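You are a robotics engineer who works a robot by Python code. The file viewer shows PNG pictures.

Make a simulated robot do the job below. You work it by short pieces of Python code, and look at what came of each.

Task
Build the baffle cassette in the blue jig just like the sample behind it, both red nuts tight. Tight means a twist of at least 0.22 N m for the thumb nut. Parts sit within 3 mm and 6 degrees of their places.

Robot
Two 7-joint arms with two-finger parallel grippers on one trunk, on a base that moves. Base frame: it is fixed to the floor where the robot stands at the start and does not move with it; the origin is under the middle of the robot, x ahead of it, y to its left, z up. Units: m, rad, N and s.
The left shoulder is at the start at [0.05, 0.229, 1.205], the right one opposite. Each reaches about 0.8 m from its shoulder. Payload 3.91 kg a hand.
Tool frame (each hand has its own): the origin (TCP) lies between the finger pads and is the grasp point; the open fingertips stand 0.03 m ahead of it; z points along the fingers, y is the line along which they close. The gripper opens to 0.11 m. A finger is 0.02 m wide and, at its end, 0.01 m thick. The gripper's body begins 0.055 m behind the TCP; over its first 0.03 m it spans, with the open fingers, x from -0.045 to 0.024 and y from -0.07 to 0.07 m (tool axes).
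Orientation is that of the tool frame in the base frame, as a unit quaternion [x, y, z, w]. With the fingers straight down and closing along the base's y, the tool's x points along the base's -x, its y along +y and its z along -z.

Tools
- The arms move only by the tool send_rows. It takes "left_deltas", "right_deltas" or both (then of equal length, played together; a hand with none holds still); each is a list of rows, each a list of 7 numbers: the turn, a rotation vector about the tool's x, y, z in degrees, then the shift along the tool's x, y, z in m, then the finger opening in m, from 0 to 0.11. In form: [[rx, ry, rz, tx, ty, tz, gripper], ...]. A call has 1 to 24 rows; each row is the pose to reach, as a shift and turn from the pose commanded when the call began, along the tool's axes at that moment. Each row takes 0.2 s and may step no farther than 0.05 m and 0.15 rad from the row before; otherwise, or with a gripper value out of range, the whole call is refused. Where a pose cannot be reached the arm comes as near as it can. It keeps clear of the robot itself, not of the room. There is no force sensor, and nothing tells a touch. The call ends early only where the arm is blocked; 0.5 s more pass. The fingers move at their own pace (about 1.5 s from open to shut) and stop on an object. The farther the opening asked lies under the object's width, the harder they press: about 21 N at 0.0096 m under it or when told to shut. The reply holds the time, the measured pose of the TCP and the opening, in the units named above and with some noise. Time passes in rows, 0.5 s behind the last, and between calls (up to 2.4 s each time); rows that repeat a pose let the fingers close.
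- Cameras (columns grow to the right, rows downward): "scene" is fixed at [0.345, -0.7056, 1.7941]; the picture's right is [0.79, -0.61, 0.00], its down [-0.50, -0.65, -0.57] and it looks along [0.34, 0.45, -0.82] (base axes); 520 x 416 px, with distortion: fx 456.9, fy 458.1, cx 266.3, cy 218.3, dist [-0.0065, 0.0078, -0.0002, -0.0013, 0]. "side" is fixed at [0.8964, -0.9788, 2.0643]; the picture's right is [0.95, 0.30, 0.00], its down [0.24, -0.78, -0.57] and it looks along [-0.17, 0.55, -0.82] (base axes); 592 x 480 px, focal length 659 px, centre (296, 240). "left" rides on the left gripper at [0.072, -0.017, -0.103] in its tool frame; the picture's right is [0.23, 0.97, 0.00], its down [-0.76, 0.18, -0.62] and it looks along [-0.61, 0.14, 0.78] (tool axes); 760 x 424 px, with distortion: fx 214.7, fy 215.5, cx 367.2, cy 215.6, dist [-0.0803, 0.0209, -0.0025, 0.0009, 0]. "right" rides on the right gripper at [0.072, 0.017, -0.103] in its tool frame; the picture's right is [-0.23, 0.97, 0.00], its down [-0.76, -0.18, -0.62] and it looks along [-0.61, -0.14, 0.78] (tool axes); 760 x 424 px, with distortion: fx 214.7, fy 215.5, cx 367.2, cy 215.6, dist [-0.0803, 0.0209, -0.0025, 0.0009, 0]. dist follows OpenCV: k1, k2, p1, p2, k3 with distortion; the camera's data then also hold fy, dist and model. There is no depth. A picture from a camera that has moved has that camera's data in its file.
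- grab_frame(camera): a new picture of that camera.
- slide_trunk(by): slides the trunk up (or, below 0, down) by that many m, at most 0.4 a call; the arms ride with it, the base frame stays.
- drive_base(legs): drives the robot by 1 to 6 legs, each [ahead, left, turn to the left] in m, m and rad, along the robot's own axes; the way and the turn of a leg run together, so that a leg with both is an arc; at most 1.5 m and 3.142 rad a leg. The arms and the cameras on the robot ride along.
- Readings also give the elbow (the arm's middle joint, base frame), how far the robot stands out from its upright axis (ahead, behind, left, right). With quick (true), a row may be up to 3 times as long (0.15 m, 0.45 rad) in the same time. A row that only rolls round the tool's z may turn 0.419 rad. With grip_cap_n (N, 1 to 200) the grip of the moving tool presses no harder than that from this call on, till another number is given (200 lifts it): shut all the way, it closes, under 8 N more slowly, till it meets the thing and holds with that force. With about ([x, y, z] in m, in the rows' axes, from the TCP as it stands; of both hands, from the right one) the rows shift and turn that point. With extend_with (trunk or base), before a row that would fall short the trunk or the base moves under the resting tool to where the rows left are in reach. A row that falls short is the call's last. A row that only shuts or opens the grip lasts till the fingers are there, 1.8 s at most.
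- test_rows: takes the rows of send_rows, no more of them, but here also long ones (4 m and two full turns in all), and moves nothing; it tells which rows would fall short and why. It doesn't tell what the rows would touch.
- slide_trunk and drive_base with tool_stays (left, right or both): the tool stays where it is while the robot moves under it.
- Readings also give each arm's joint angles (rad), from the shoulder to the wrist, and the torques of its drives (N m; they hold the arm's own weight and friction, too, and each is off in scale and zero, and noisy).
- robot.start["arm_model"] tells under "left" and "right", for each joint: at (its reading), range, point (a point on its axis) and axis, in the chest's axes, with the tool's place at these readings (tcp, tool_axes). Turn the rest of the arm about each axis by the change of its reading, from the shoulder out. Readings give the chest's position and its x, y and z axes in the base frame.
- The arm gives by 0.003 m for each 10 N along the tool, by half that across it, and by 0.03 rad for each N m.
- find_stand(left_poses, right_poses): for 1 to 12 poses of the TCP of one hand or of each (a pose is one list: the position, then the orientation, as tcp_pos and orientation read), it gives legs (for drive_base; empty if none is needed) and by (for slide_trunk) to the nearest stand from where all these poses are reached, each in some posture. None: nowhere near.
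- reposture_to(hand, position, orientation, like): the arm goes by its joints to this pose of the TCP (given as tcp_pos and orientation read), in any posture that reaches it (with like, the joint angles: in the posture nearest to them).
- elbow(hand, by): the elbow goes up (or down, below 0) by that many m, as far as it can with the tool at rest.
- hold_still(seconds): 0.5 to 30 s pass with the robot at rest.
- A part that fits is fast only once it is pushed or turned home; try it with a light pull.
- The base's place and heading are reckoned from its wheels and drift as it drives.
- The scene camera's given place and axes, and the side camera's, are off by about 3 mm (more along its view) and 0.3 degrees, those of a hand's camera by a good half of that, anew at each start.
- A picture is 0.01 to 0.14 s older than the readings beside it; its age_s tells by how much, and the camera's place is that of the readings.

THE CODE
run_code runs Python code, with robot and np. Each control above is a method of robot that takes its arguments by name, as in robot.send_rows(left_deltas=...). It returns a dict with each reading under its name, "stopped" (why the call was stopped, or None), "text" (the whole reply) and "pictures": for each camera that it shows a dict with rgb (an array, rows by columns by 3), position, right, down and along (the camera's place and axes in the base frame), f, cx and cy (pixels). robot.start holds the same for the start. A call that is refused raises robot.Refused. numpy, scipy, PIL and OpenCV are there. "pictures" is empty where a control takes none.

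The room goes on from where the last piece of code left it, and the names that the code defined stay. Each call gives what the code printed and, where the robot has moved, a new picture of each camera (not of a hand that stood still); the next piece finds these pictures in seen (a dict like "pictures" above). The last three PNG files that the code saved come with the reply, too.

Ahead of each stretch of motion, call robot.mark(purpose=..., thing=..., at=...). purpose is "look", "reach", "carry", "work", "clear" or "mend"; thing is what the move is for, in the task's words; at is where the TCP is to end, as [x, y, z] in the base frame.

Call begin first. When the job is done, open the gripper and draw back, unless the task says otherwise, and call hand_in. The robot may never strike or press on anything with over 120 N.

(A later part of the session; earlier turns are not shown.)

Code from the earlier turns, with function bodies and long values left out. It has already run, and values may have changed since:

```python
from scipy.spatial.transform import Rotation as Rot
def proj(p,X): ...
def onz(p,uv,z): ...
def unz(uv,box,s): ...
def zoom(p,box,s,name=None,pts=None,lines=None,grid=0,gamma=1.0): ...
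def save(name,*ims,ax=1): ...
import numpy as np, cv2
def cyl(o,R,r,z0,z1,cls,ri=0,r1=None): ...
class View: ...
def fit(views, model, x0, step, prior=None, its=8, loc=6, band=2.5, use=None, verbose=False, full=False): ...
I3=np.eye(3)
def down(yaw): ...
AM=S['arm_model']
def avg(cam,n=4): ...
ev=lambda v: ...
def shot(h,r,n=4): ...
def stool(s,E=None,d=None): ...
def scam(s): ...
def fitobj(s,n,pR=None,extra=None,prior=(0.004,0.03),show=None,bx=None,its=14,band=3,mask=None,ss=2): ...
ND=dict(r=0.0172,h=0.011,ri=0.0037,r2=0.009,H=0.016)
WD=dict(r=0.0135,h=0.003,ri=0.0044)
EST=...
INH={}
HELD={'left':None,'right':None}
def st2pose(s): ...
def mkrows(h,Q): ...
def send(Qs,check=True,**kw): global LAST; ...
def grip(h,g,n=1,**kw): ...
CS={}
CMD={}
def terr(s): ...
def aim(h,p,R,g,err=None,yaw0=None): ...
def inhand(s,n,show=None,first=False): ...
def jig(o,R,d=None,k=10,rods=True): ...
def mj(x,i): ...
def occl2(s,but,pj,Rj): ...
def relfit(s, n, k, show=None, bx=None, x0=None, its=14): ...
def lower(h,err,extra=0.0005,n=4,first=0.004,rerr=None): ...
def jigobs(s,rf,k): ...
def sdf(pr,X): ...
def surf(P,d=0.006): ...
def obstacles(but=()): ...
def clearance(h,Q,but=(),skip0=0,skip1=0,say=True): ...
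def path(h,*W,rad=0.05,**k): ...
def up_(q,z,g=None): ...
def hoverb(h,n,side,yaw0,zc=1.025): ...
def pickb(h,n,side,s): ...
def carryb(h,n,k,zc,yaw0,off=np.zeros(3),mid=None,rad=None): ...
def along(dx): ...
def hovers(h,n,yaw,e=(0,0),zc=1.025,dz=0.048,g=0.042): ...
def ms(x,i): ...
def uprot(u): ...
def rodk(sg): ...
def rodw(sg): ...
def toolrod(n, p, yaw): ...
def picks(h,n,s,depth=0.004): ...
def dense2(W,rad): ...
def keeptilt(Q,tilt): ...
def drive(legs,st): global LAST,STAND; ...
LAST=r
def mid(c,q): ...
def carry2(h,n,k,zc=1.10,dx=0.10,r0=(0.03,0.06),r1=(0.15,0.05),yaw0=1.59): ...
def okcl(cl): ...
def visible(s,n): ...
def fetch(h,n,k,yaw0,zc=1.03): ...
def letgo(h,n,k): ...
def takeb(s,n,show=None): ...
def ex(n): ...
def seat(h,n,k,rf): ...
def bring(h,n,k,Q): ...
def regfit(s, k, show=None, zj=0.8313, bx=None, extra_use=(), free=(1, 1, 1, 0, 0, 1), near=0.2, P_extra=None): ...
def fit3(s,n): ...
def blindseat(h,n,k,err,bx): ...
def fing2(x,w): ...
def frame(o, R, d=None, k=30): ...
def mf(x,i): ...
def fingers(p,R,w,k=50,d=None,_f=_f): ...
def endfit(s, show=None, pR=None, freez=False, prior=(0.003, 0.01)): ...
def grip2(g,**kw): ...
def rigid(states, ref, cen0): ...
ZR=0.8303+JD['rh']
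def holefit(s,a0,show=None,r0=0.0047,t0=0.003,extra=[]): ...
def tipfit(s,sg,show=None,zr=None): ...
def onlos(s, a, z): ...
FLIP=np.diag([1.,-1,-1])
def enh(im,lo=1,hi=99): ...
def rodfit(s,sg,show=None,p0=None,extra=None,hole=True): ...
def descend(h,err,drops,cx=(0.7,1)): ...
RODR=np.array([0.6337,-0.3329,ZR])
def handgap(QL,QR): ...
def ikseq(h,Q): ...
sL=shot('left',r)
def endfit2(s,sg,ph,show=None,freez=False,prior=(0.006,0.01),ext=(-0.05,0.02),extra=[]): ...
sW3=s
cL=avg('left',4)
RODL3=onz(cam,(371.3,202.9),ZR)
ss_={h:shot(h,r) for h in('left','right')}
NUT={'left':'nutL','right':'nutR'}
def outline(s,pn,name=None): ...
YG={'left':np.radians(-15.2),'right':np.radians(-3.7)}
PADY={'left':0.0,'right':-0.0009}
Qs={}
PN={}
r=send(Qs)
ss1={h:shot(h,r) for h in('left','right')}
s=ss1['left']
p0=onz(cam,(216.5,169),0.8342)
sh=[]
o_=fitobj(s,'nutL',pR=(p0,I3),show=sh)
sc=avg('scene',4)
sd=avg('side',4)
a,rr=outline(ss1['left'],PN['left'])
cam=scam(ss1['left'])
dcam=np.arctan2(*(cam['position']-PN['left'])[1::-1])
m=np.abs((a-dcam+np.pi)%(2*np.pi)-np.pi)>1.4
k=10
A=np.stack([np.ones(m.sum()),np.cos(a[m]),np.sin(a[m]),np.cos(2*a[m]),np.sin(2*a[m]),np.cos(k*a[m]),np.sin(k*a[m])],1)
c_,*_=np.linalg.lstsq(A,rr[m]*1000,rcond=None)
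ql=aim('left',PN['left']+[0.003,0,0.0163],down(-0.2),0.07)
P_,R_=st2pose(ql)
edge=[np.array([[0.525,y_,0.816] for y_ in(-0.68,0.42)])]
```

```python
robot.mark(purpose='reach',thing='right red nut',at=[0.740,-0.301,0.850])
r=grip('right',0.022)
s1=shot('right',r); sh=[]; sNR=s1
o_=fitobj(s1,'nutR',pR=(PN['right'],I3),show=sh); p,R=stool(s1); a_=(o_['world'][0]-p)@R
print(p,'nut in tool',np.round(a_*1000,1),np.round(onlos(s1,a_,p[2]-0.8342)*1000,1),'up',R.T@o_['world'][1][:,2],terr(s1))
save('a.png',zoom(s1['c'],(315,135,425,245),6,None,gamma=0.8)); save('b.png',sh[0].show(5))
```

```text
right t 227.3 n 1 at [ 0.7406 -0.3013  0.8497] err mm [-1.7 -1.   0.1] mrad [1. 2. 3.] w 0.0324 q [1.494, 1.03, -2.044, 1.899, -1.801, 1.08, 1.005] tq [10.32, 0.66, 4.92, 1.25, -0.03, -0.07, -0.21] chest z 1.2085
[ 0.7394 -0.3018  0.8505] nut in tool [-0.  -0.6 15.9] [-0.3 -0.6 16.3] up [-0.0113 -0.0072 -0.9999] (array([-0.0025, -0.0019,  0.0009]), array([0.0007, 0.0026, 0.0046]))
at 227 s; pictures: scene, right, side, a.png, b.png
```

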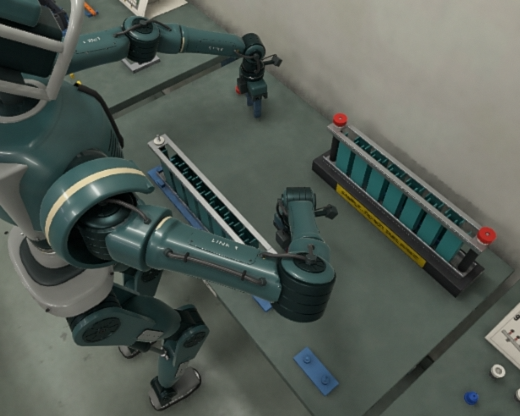

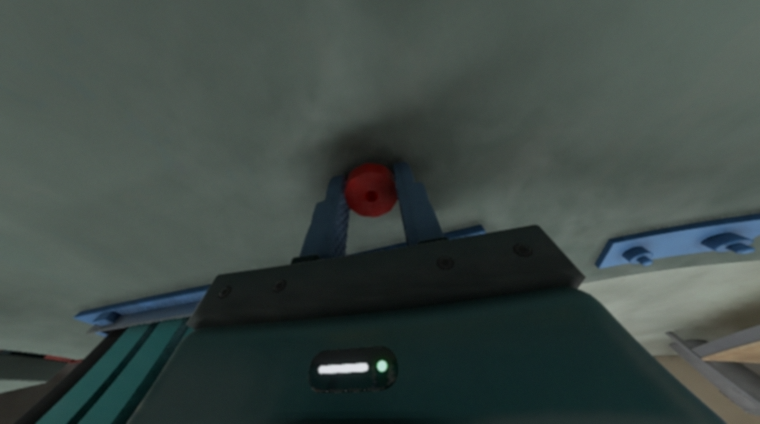

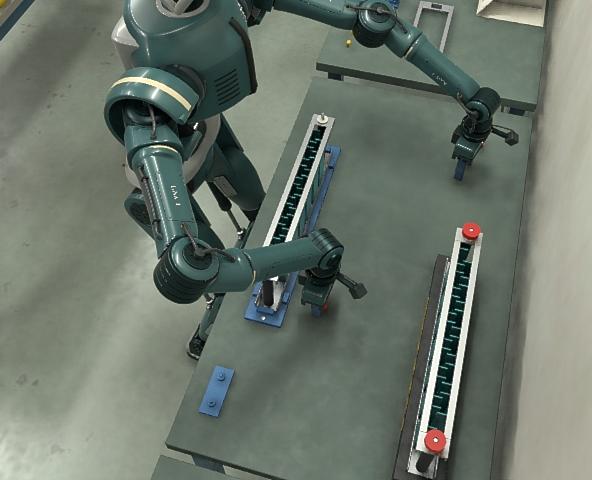

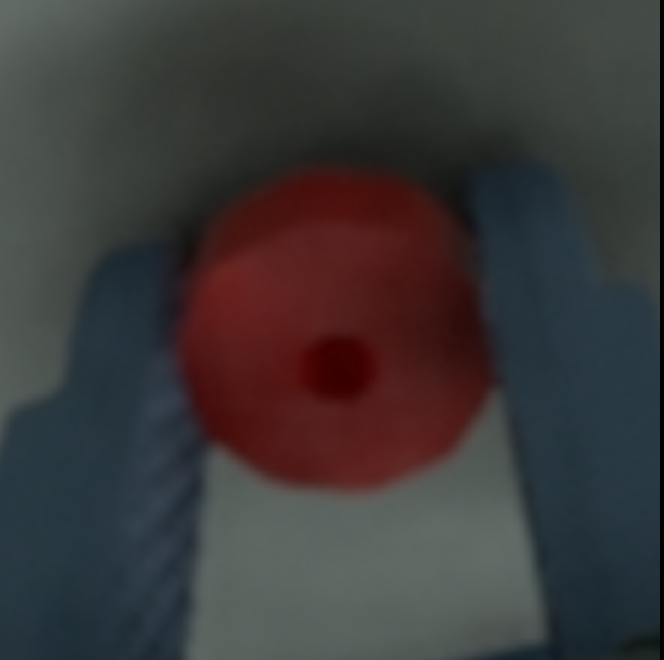

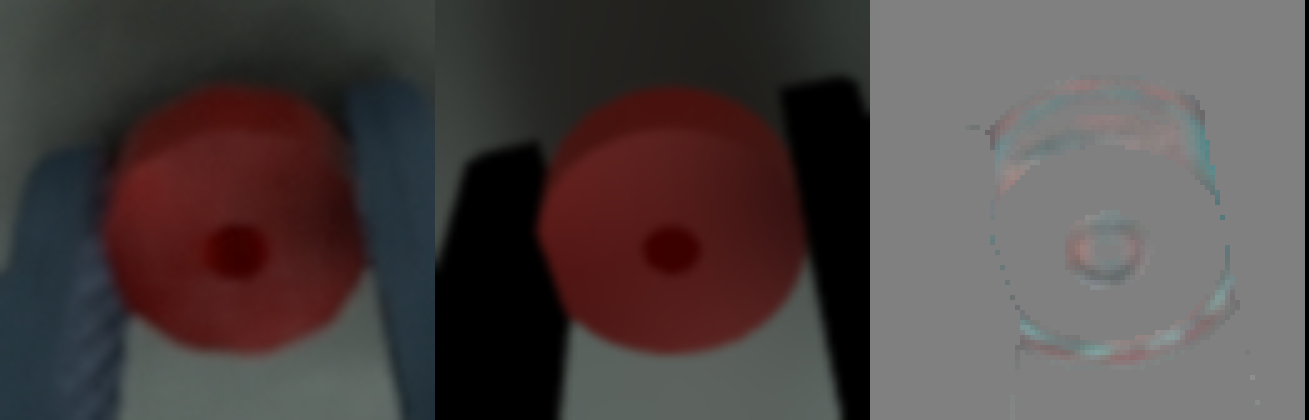

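```python
INH['nutR']=(onlos(s1,a_,0.0163),FLIP); HELD['right']='nutR'; ND['ri']=0.0041
qh=aim('right',np.r_[RODR[:2]+[0.001,0.001],1.060],down(1.594),0.022)
c_=CS['right']; w1_=up_(c_,1.06); w1_[3]=0.55
w0_=up_(c_,0.90)
QR=path('right',w0_,w1_,qh,rad=[0.02,(0.07,0.08)],e0=1.5,e1=2.5); cr=clearance('right',QR,skip0=0.75); n_=len(QR); print(np.round(QR,3))
ql=aim('left',np.r_[PN['left'][:2]+[0.002,-0.002],1.0],down(0.342),0.075)
QL=path('left',up_(CS['left'],0.90),ql,rad=0.035,n=n_-5,e0=2,e1=3); QL=np.vstack([QL]+[QL[-1:]]*5); cl_=clearance('left',QL,skip0=0.75)
assert min(v_[0] for k_,v_ in cr.items() if k_!='table')>0.015 and cl_['nutL'][0]>0.02
robot.mark(purpose='carry',thing='right red nut (the left hand goes after the nut that skidded away)',at=[0.634,-0.333,1.0])
r=send({'left':QL,'right':QR})
sR0=shot('right',r)
robot.mark(purpose='mend',thing='left red nut',at=[0.987,0.266,0.851])
z0=r['chest position'][2]; r=robot.slide_trunk(by=-0.10,tool_stays='right'); LAST=r; print(r['text'])
assert not r['stopped']
```

```text
clearance [('table', 5.0, 0.75), ('frame', 32.3, 0.75), ('G', 43.1, 2.5), ('J', 45.8, 2.75), ('w1', 46.7, 0.75)] rows 16
[[ 0.742 -0.3    0.863 -0.069 -0.001 -0.     0.022]
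 [ 0.742 -0.3    0.9   -0.049 -0.001 -0.     0.022]
 [ 0.742 -0.3    0.937  0.073 -0.001 -0.     0.022]
 [ 0.742 -0.3    0.97   0.202 -0.001 -0.     0.022]
 [ 0.742 -0.3    1.002  0.332 -0.001 -0.     0.022]
 [ 0.737 -0.302  1.023  0.462 -0.001 -0.     0.022]
 [ 0.729 -0.304  1.036  0.591 -0.001 -0.     0.022]
 [ 0.719 -0.307  1.046  0.721 -0.001 -0.     0.022]
 [ 0.708 -0.31   1.052  0.85  -0.001 -0.     0.022]
 [ 0.697 -0.314  1.056  0.98  -0.001 -0.     0.022]
 [ 0.684 -0.318  1.059  1.11  -0.001 -0.     0.022]
 [ 0.672 -0.321  1.06   1.239 -0.    -0.     0.022]
 [ 0.658 -0.325  1.06   1.369 -0.    -0.     0.022]
 [ 0.646 -0.329  1.06   1.492 -0.    -0.     0.022]
 [ 0.638 -0.332  1.06   1.569 -0.    -0.     0.022]
 [ 0.635 -0.332  1.06   1.594  0.     0.     0.022]]
  clearance [('table', 4.7, 0.75), ('nutL', 43.7, 0.75), ('next bench', 127.0, 11.0), ('sample', 205.4, 0.75), ('jig', 252.4, 0.75)] rows 16
left t 230.9 n 16 at [0.9855 0.2651 1.0014] err mm [-3.7  1.5  1.4] mrad [2. 0. 2.] w 0.075 q [1.637, 0.375, -1.89, 0.621, -1.293, 1.452, 0.56] tq [16.89, 0.49, 3.52, -1.4, -0.11, 0.02, 0.04] chest z 1.208
right t 230.9 n 16 at [ 0.6337 -0.3332  1.0597] err mm [-1.4 -0.9 -0.3] mrad [3. 0. 2.] w 0.0324 q [1.92, 1.522, -1.745, 2.405, -1.428, 1.672, -0.703] tq [5.2, -2.92, 4.55, -0.37, -0.03, -0.04, -0.18] chest z 1.208
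time: 233.2
left_tcp_pos: [0.9858, 0.2644, 0.9023]
left_orientation: [0.985, 0.171, 0.0, -0.001]
left_gripper_width: 0.075
left_joint angles: [1.637, 0.374, -1.888, 0.616, -1.295, 1.456, 0.559]
left_joint torques: [16.23, -0.13, 3.42, -1.96, -0.11, -0.06, 0.0]
left_elbow: [0.6895, 0.3079, 1.1205]
right_tcp_pos: [0.6347, -0.3332, 1.0615]
right_orientation: [0.699, 0.715, 0.002, -0.001]
right_gripper_width: 0.0324
right_joint angles: [2.203, 1.419, -1.663, 2.279, -1.134, 1.901, -0.66]
right_joint torques: [5.53, -4.85, 4.05, -1.53, -0.04, -0.18, -0.28]
right_elbow: [0.4505, -0.5504, 1.145]
trunk travel left (down, up): [-0.327, 0.176]
robot x, y, heading: [0.3455, -0.0159, 0.002]
stands out: [0.731, 0.295, 0.387, 0.595]
chest position: [0.3451, -0.0154, 1.1072]
chest axes: [[1.0, 0.0034, 0.0], [-0.0034, 1.0, 0.0], [0.0, 0.0, 1.0]]
at 233 s; pictures: scene, right, left, side
```

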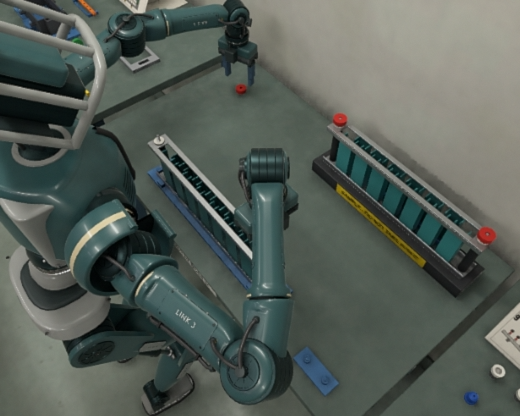

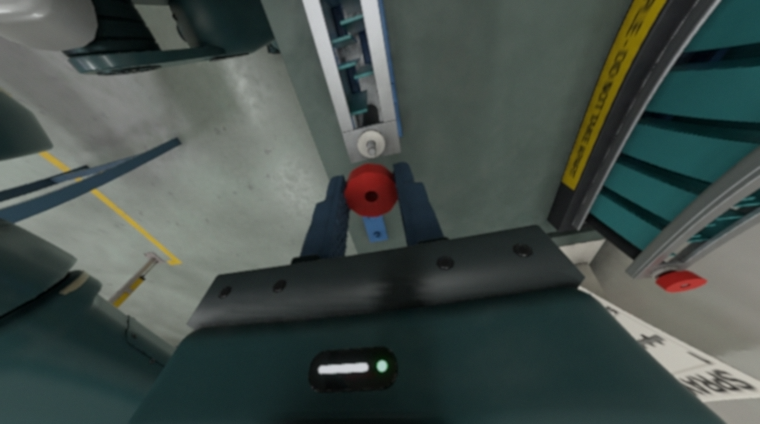

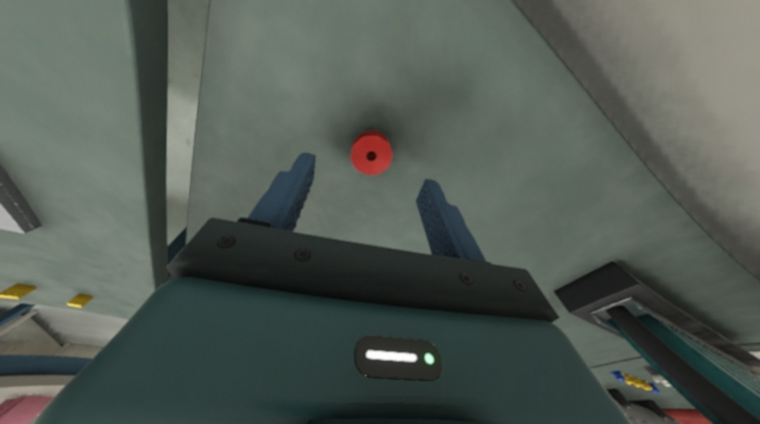

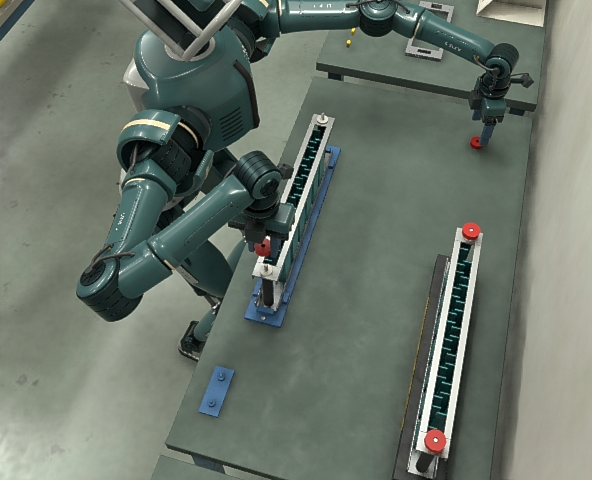

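```python
CS['left'][2]-=0.10; CMD['left']=st2pose(CS['left'])
sR1=shot('right',r)
s=shot('left',r); sh=[]; o_=fitobj(s,'nutL',pR=(PN['left'],I3),show=sh)
pn=o_['world'][0].copy(); cam=scam(s); los=pn-cam['position']; print(pn); pn=pn+los*(0.8342-pn[2])/los[2]; PN['left']=pn; e_=terr(s); print(pn,e_,o_['rms'])
def corner(s,pn):
    a,rr=outline(s,pn); cam=scam(s); dcam=np.arctan2(*(cam['position']-pn)[1::-1]); m=np.abs((a-dcam+np.pi)%(2*np.pi)-np.pi)>1.3; k=10
    A=np.stack([np.ones(m.sum()),np.cos(a[m]),np.sin(a[m]),np.cos(2*a[m]),np.sin(2*a[m]),np.cos(k*a[m]),np.sin(k*a[m])],1); c_,*_=np.linalg.lstsq(A,rr[m]*1000,rcond=None)
    return np.arctan2(c_[6],c_[5])/k,np.hypot(c_[5],c_[6])
ca,amp=corner(s,pn); print(np.degrees(ca),amp)
yg=ca+np.pi/5*np.round((0.342-ca)/(np.pi/5)); R_=down(yg); print(yg)
q_=aim('left',pn-R_@[0,0,0.0168]+[0.001,0,0],R_,0.075,err=(e_[0],e_[1]*0.5))
w1_=up_(q_,q_[2]+0.035)
Q=path('left',w1_,q_,rad=0.008,v=0.011,e0=0.5,e1=1.5); print(np.round(Q,4)); clearance('left',Q)
assert abs(q_[2]-0.850)<0.003 and np.linalg.norm((q_-CS['left'])[:2])<0.008
r=send({'left':Q})
s=shot('left',r); o_=fitobj(s,'nutL',pR=(PN['left'],I3),show=sh); p,R=stool(s); a_=(o_['world'][0]-p)@R; print(p,'nut in tool',np.round(a_*1000,1),np.round(onlos(s,a_,p[2]-0.8342)*1000,1),terr(s))
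save('a.png',zoom(s['c'],(290,125,450,245),6,None,gamma=0.8))
```

```text
[0.9872 0.266  0.8351]
[0.9869 0.2657 0.8342] (array([-0.0058,  0.0022,  0.002 ]), array([ 0.0005,  0.0006, -0.0005])) 3.23
-15.979068893589213 0.19041922761551777
0.34943116712181943
[[ 0.9914  0.2634  0.8925  0.3458 -0.0001 -0.0001  0.075 ]
 [ 0.9936  0.2632  0.8824  0.3493 -0.0002 -0.0003  0.075 ]
 [ 0.9939  0.2632  0.8721  0.3499 -0.0003 -0.0003  0.075 ]
 [ 0.9939  0.2632  0.8618  0.3499 -0.0003 -0.0003  0.075 ]
 [ 0.9939  0.2632  0.8523  0.3499 -0.0003 -0.0003  0.075 ]
 [ 0.9939  0.2632  0.849   0.3499 -0.0003 -0.0003  0.075 ]]
  clearance [('table', 0.9, 6.0), ('nutL', 16.2, 3.75), ('next bench', 79.9, 6.0), ('sample', 289.9, 6.0), ('jig', 308.7, 6.0)] rows 6
left t 234.6 n 6 at [0.9895 0.2658 0.8498] err mm [-4.4  2.6  0.8] mrad [2. 1. 4.] w 0.075 q [1.532, 0.316, -1.883, 0.496, -1.3, 1.386, 0.51] tq [16.57, 0.26, 3.06, -1.75, -0.16, -0.07, 0.0] chest z 1.1072
[0.9889 0.2658 0.85  ] nut in tool [-0.7  0.3 15.9] [-0.7  0.3 15.8] (array([-0.0047,  0.0023,  0.001 ]), array([0.001 , 0.    , 0.0023]))
at 235 s; pictures: scene, left, side, a.png
```

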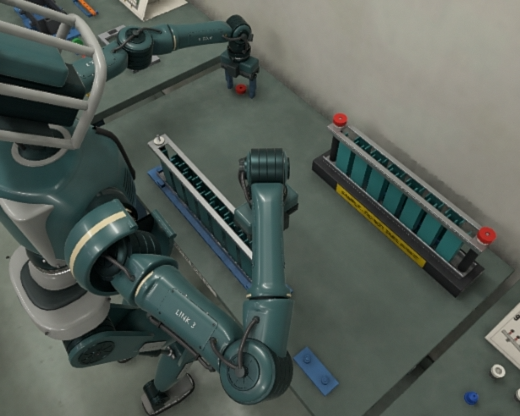

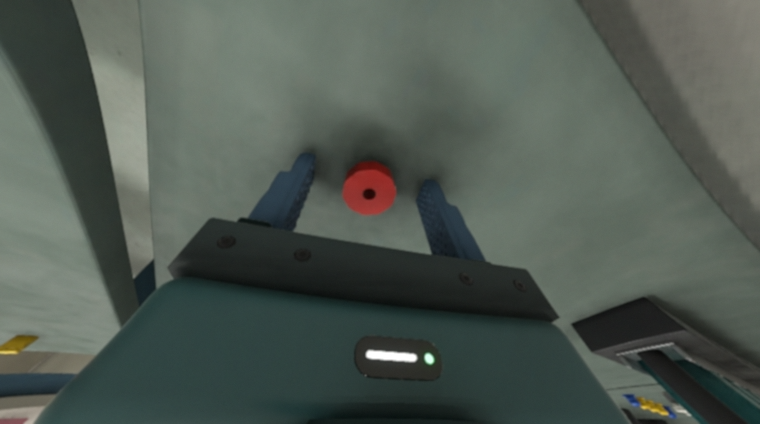

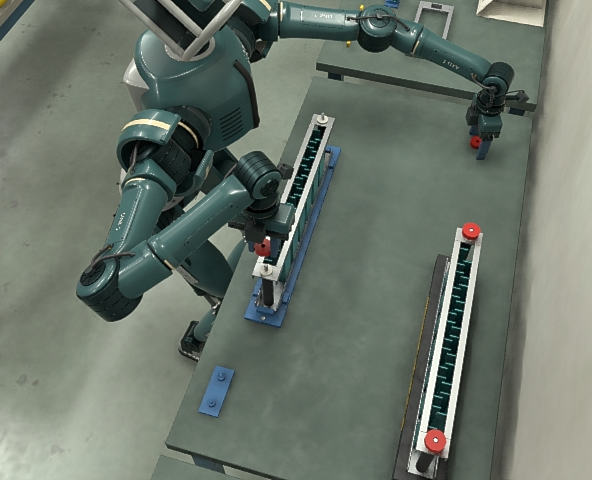

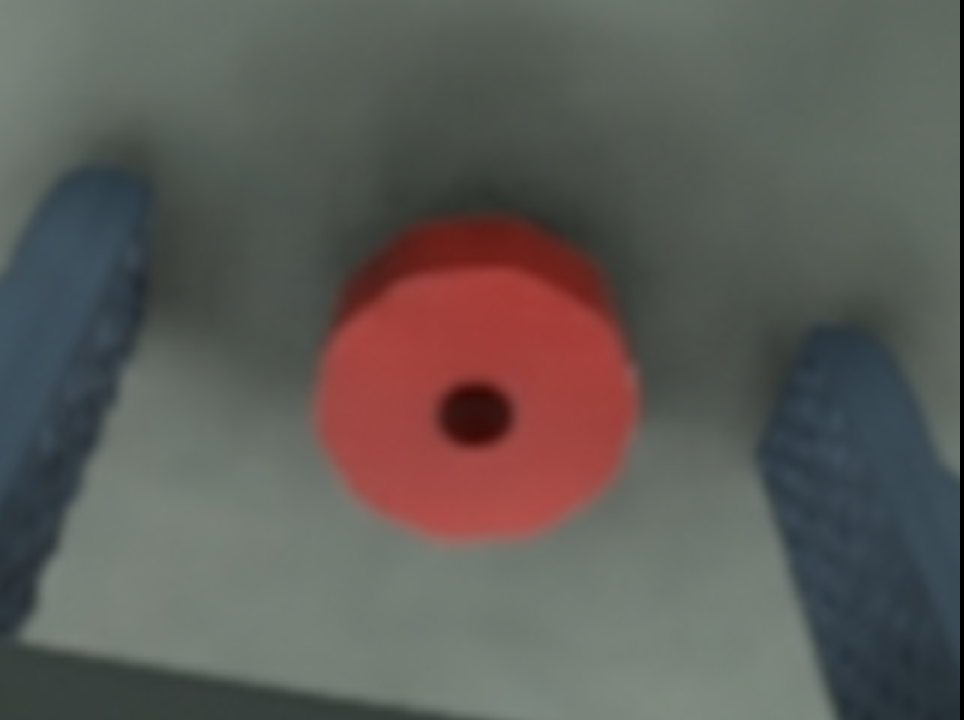

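```python
r=grip('left',0.022)
s1=shot('left',r); sh=[]; sNL=s1
o_=fitobj(s1,'nutL',pR=(PN['left'],I3),show=sh); p,R=stool(s1); a_=(o_['world'][0]-p)@R
print(p,'nut in tool',np.round(a_*1000,1),np.round(onlos(s1,a_,p[2]-0.8342)*1000,1),'up',R.T@o_['world'][1][:,2],terr(s1))
save('a.png',zoom(s1['c'],(315,135,425,245),6,None,gamma=0.8)); save('b.png',sh[0].show(5))
```

```text
left t 235.5 n 1 at [0.9895 0.2655 0.85  ] err mm [-4.4  2.3  1. ] mrad [0. 0. 4.] w 0.032 q [1.532, 0.316, -1.883, 0.497, -1.3, 1.388, 0.511] tq [16.59, 0.97, 2.82, -1.91, -0.16, 0.02, 0.03] chest z 1.1072
[0.9889 0.2656 0.8502] nut in tool [ 0.1 -0.1 14.9] [-0.6  0.1 16. ] up [-0.0108 -0.0024 -0.9999] (array([-0.0047,  0.002 ,  0.0012]), array([ 0.0005, -0.0001,  0.002 ]))
at 236 s; pictures: scene, left, side, a.png, b.png
```

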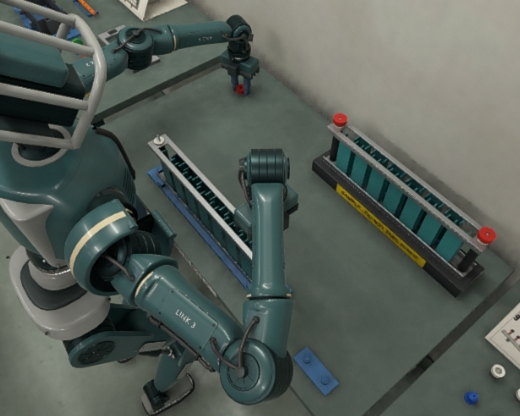

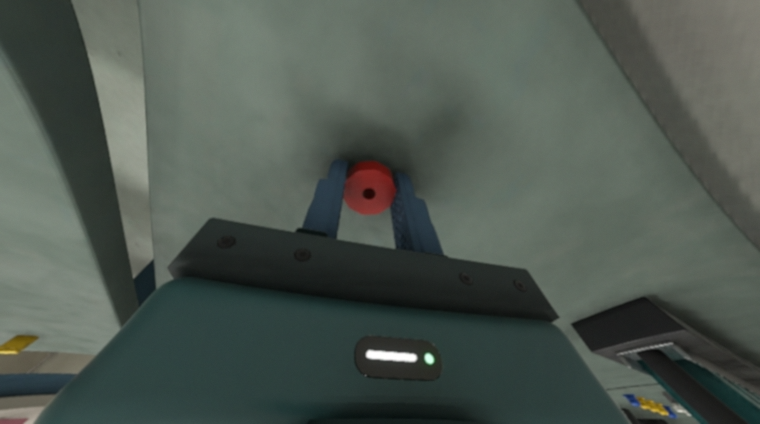

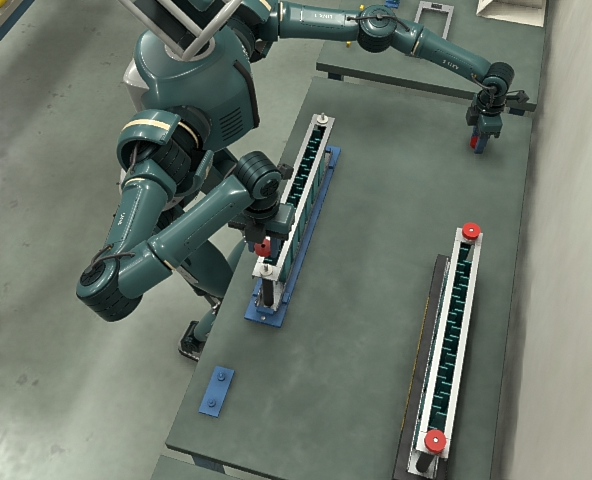

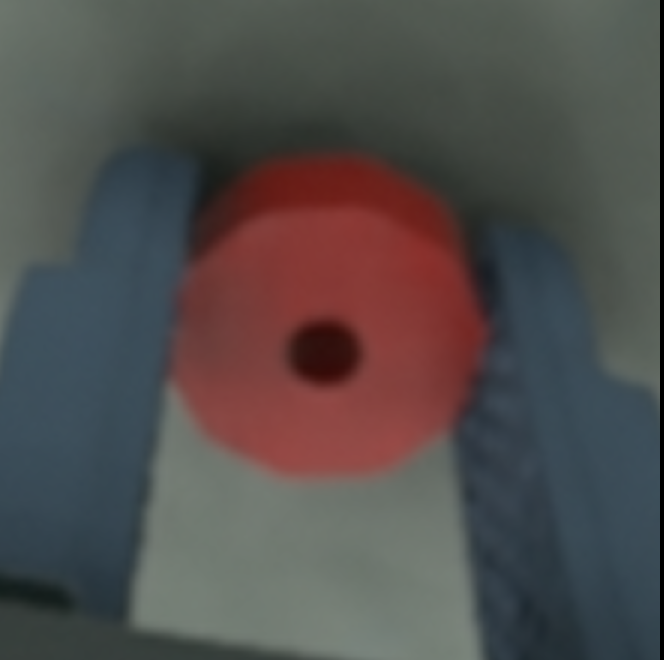

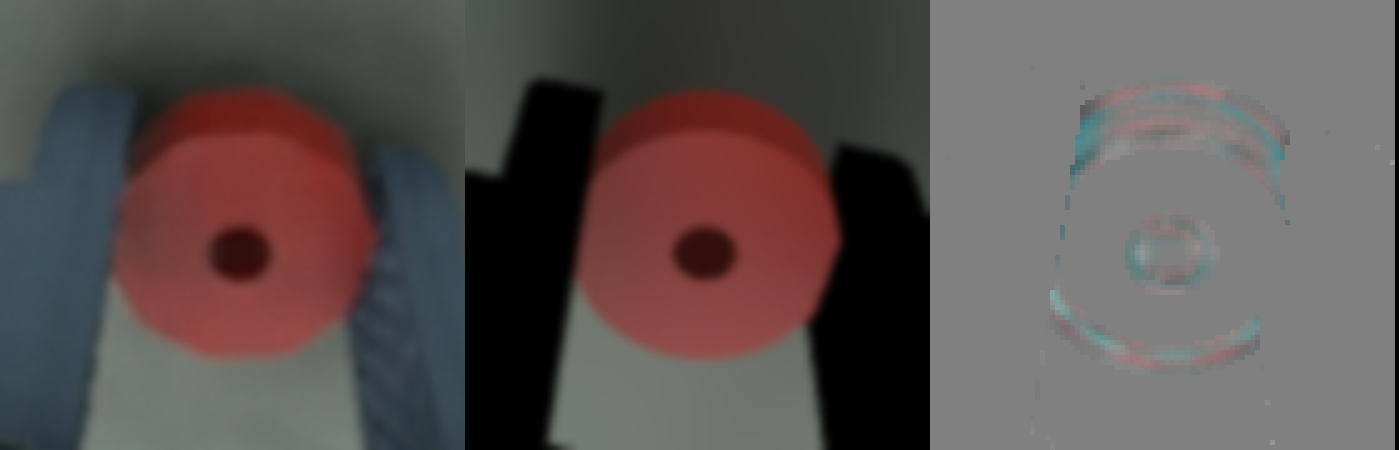

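```python
INH['nutL']=(onlos(s1,a_,0.0159),FLIP); HELD['left']='nutL'
robot.mark(purpose='carry',thing='left red nut',at=[0.625,0.100,1.0])
r=robot.slide_trunk(by=0.10,tool_stays='right'); LAST=r; assert not r['stopped']
print(r['left_tcp_pos'],r['right_tcp_pos'],r['chest position'],r['left_gripper_width'],r['right_joint angles'])
CS['left'][2]+=0.10; CMD['left']=st2pose(CS['left'])
qh=aim('left',np.array([0.6265,0.0995,1.060]),down(0.349),0.022)
w1_=CS['left']+(qh-CS['left'])*0.5; w1_[2]=1.055
Q=path('left',w1_,qh,rad=0.15,e0=2,e1=3); cl_=clearance('left',Q); assert min(v_[0] for v_ in cl_.values())>0.025
r=send({'left':Q})
ss_={h:shot(h,r,8) for h in('left','right')}
for h in ss_: print(h,stool(ss_[h])[0],terr(ss_[h]))
save('a.png',*[zoom(ss_[h]['c'],(330,115,410,225),9,None,gamma=0.8) for h in ss_])
```

```text
[0.9908, 0.2646, 0.9498] [0.6351, -0.3333, 1.0599] [0.346, -0.0164, 1.2059] 0.032 [2.007, 1.517, -1.833, 2.403, -1.422, 1.67, -0.702]
  clearance [('rods', 47.9, 12.25), ('w2', 66.2, 11.75), ('frame', 69.8, 11.0), ('sp2', 73.1, 11.75), ('M', 76.0, 13.0)] rows 13
left t 240.5 n 13 at [0.6234 0.0984 1.0612] err mm [-3.4 -0.7  1.2] mrad [ 0. -2.  5.] w 0.032 q [2.035, 0.67, -1.841, 2.396, -1.302, 1.33, 1.995] tq [8.89, -0.22, 4.86, -1.61, -0.08, 0.01, -0.02] chest z 1.2075
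left [0.622  0.0989 1.0608] (array([-0.0045, -0.0006,  0.0008]), array([-0.0006,  0.    ,  0.0032]))
right [ 0.635  -0.3325  1.0601] (array([ 0.0003, -0.0006,  0.0001]), array([ 0.0039, -0.0004,  0.0021]))
at 241 s; pictures: scene, left, side, a.png
```

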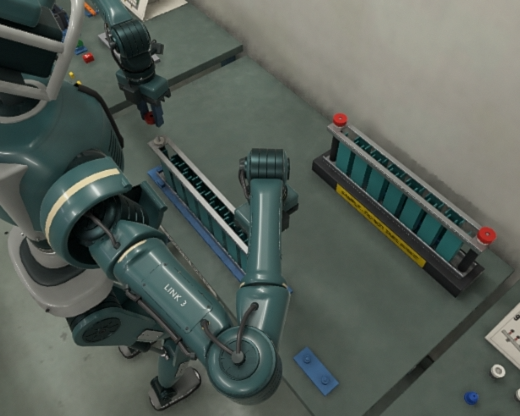

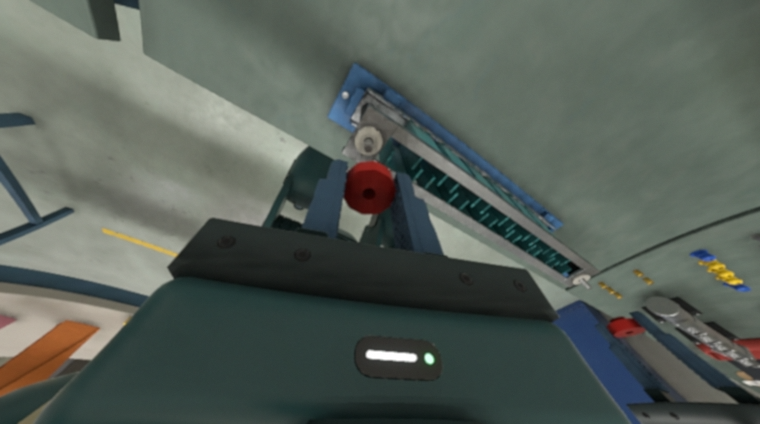

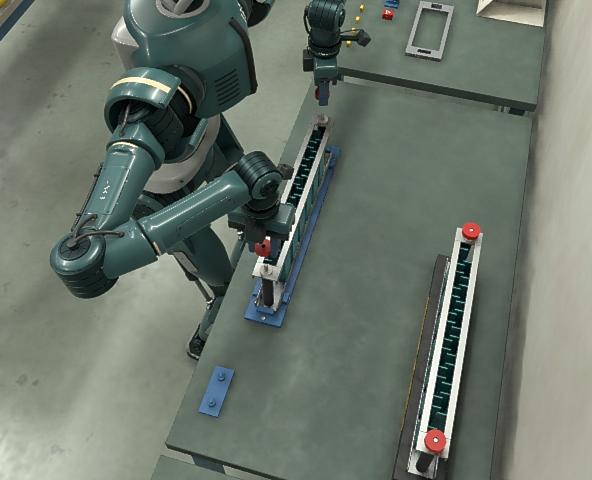

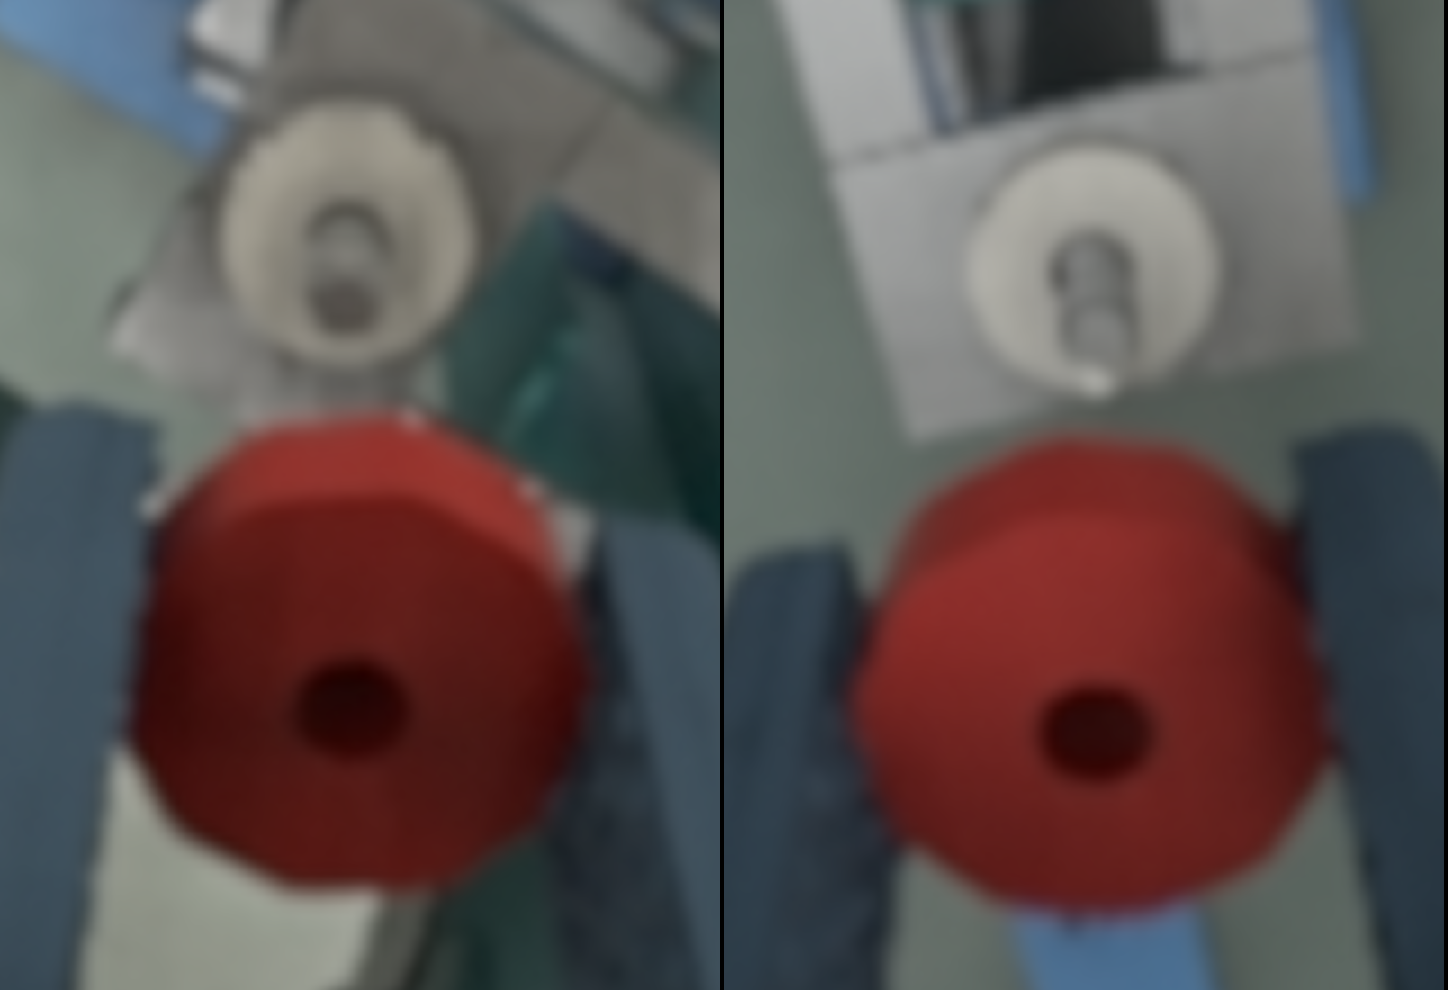

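```python
ZW=0.9585
def wrfit(s,p0,show=None,rod=True,x0=None,zw=None,free=False):
    # washer (on the frame) and rod in a hand picture
    cam=scam(s); p,R=stool(s); zw=zw or ZW; n=s['held']; b0=np.r_[p0[:2],0]
    oc=fingers(p,R,s['w'],k=-1)
    if n:
        a,b=INH[n]; oc+=[cyl(p+R@a,R@b,0.0183,-0.0112,0,[-1]*3)]
    def mod(x,i):
        w=b0+[x[0],x[1],zw]; a=b0+[x[2],x[3],0]; Rw=ev([x[5],x[6],0])
        return [cyl(w,Rw,x[4],-0.004,0,[1,2,3],0.0046),cyl(a,I3,0.005,zw-0.01,zw-0.0039,[3,3,3]),cyl(a,I3,0.0039,zw-0.004,ZR-0.002,[4,6,6]),cyl(a,I3,0.003,ZR-0.002,ZR,[6,5,5])]+oc
    u=proj(cam,b0+np.array([[a,b,z] for a in(-.014,.014) for b in(-.014,.014) for z in(zw-.004,zw)]+[[0,0,ZR]])); v=View(cam,(*(u.min(0)-5),*(u.max(0)+6)),4,0.9)
    st=np.r_[[.0002]*2,[.0002*rod]*2,.0002*free,[0.02*free]*2]
    x,sd_,rms=fit([v],mod,[0,0,0,0,WD['r'],0,0],st,[.003,.003,.003,.003,.001,.2,.2],its=25,loc=4,band=3,xs=x0)
    if show is not None: show.append(v)
    return b0[:2]+x[:2],b0[:2]+x[2:4],x,rms
sh=[]; WR={}
for h,uvw,uvt in(('left',(348,233),(343,303)),('right',(370,270),(376,352))):
    s=ss_[h]; cam=scam(s); w0=onz(cam,unz(uvw,(330,115),9),ZW); t0=onz(cam,unz(uvt,(330,115),9),ZR)
    w,a,x,rms=wrfit(s,w0,sh,free=True); print(h,'eye washer',w0[:2],'tip',t0[:2],'| fit washer',w,'rod',a,'r,tilt',np.round(x[4:],4),rms)
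    WR[h]=(w,a); p,R=stool(s); ai,bi=INH[NUT[h]]; print('   nut bottom',p+R@(ai+bi@[0,0,-0.018]))
    print('   bore px',proj(cam,p+R@ai),(proj(cam,p+R@ai)-[330,115]+0.5)*9-0.5)
save('a.png',*[v_.show(8) for v_ in sh],ax=0)
sd=avg('side',6); sc=avg('scene',6)
save('b.png',zoom(sd,(295,80,350,140),12,None,gamma=0.8),zoom(sd,(240,230,295,290),12,None,gamma=0.8))
```

```text
left eye washer [0.6253 0.1008] tip [0.6245 0.101 ] | fit washer [0.6247 0.1006] rod [0.6242 0.1006] r,tilt [ 0.0132 -0.1473  0.1995] [4.86]
   nut bottom [0.6215 0.0986 1.0269]
   bore px [368.4736 193.2908] [350.2625 708.6175]
right eye washer [ 0.6356 -0.3308] tip [ 0.6357 -0.3323] | fit washer [ 0.6353 -0.3311] rod [ 0.6359 -0.3313] r,tilt [ 0.0131  0.0412 -0.0129] [4.78]
   nut bottom [ 0.6345 -0.3327  1.0258]
   bore px [370.8461 195.6487] [371.6148 729.8384]
at 241 s; pictures: a.png, b.png
```

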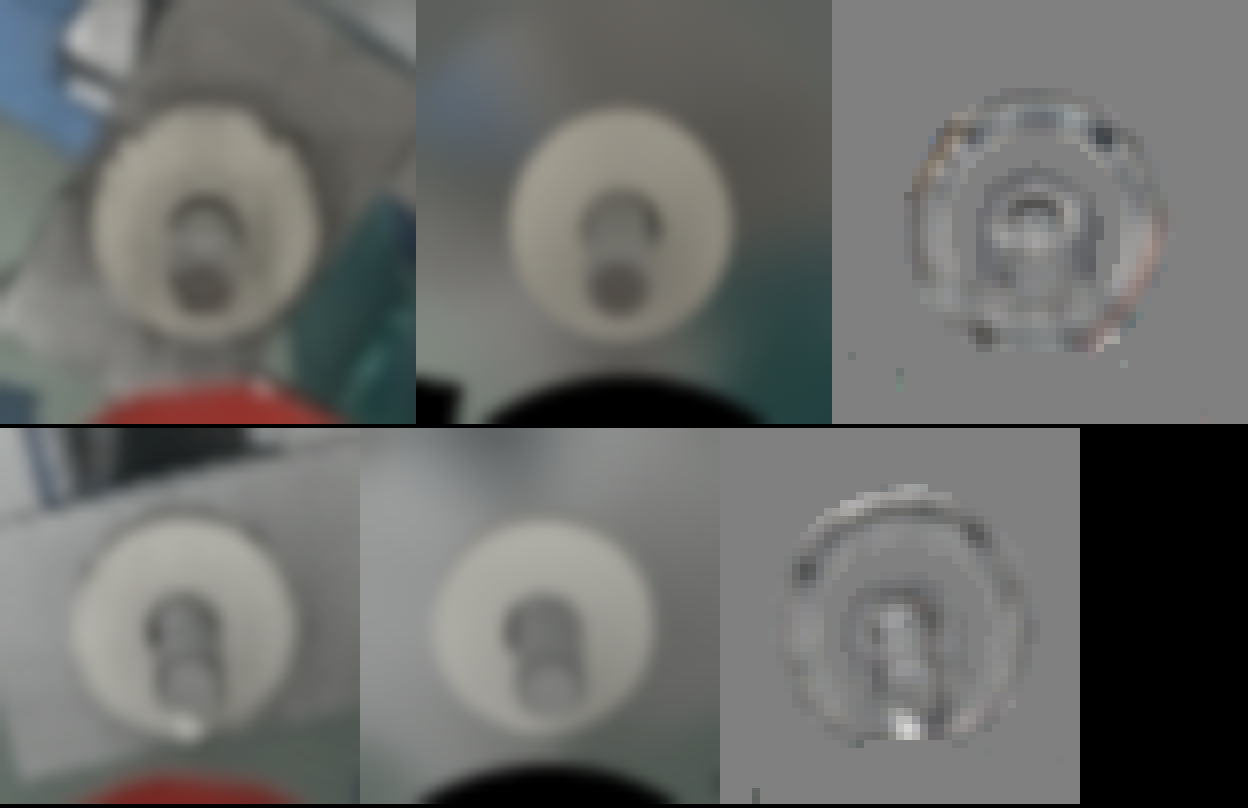

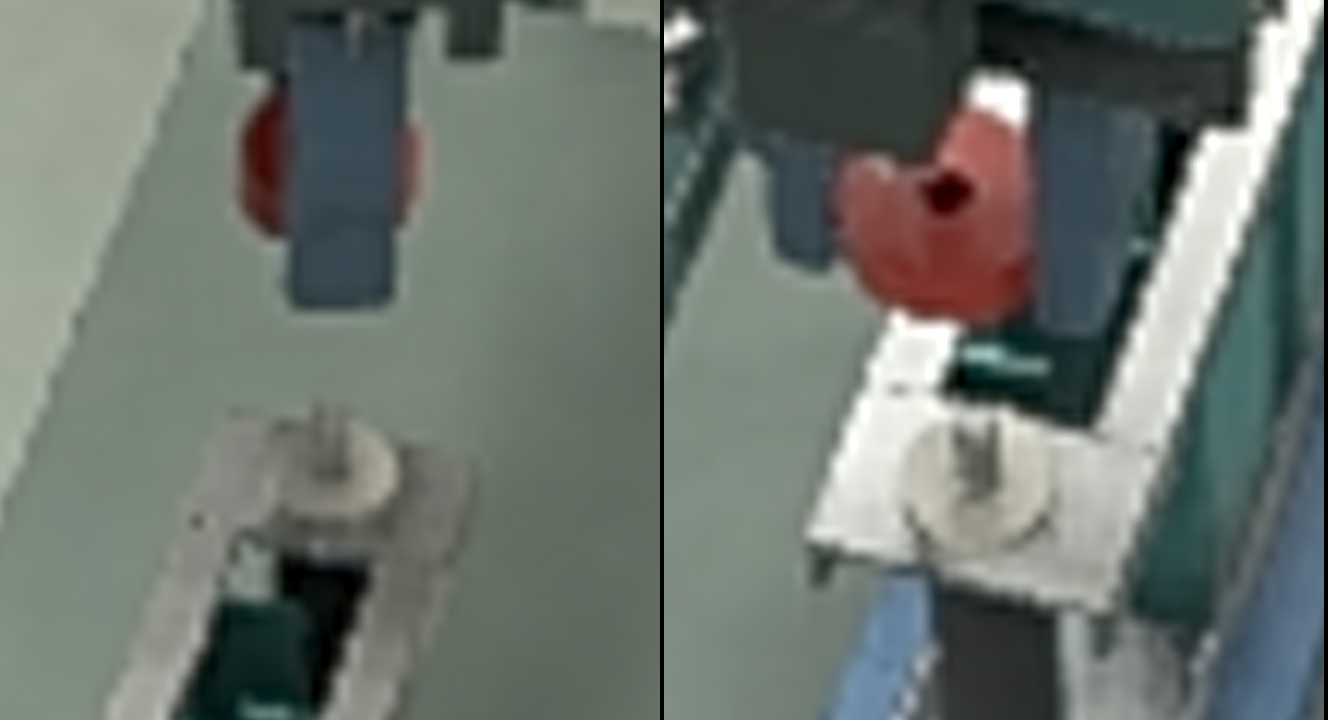

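```python
sh=[]
w,a,x,rms=wrfit(sW3,RODL3,sh,free=True); print('w2 close',w,a,x[4:],rms)
s2=dict(sL); s2['c']=cL; cam=scam(s2)
ring=lambda c0,r_,z:np.array([[c0[0]+r_*np.cos(t),c0[1]+r_*np.sin(t),z] for t in np.linspace(0,2*np.pi,25)])
camL=scam(ss_['left'])
save('a.png',sh[0].show(7))
save('b.png',zoom(cam,(555,190,615,240),12,None,gamma=0.7,lines=[ring((0.6245,0.101),0.0131,ZW)]),zoom(camL,(345,118,395,168),12,None,gamma=0.8,lines=[ring((0.6241,0.1004),0.0131,ZW),ring((0.6241,0.1004),0.0046,ZW),ring((0.6242,0.1006),0.003,ZR)]))
# the right washer as the left camera sees it, and the sample's stack for comparison
save('c.png',zoom(camL,(560,260,650,345),8,None,gamma=0.7),zoom(scam(ss_['right']),(630,240,720,310),8,None,gamma=0.7))
```

```text
w2 close [0.6245 0.0976] [0.6249 0.0979] [ 0.0131 -0.0606  0.0214] [3.55]
at 241 s; pictures: a.png, b.png, c.png
```

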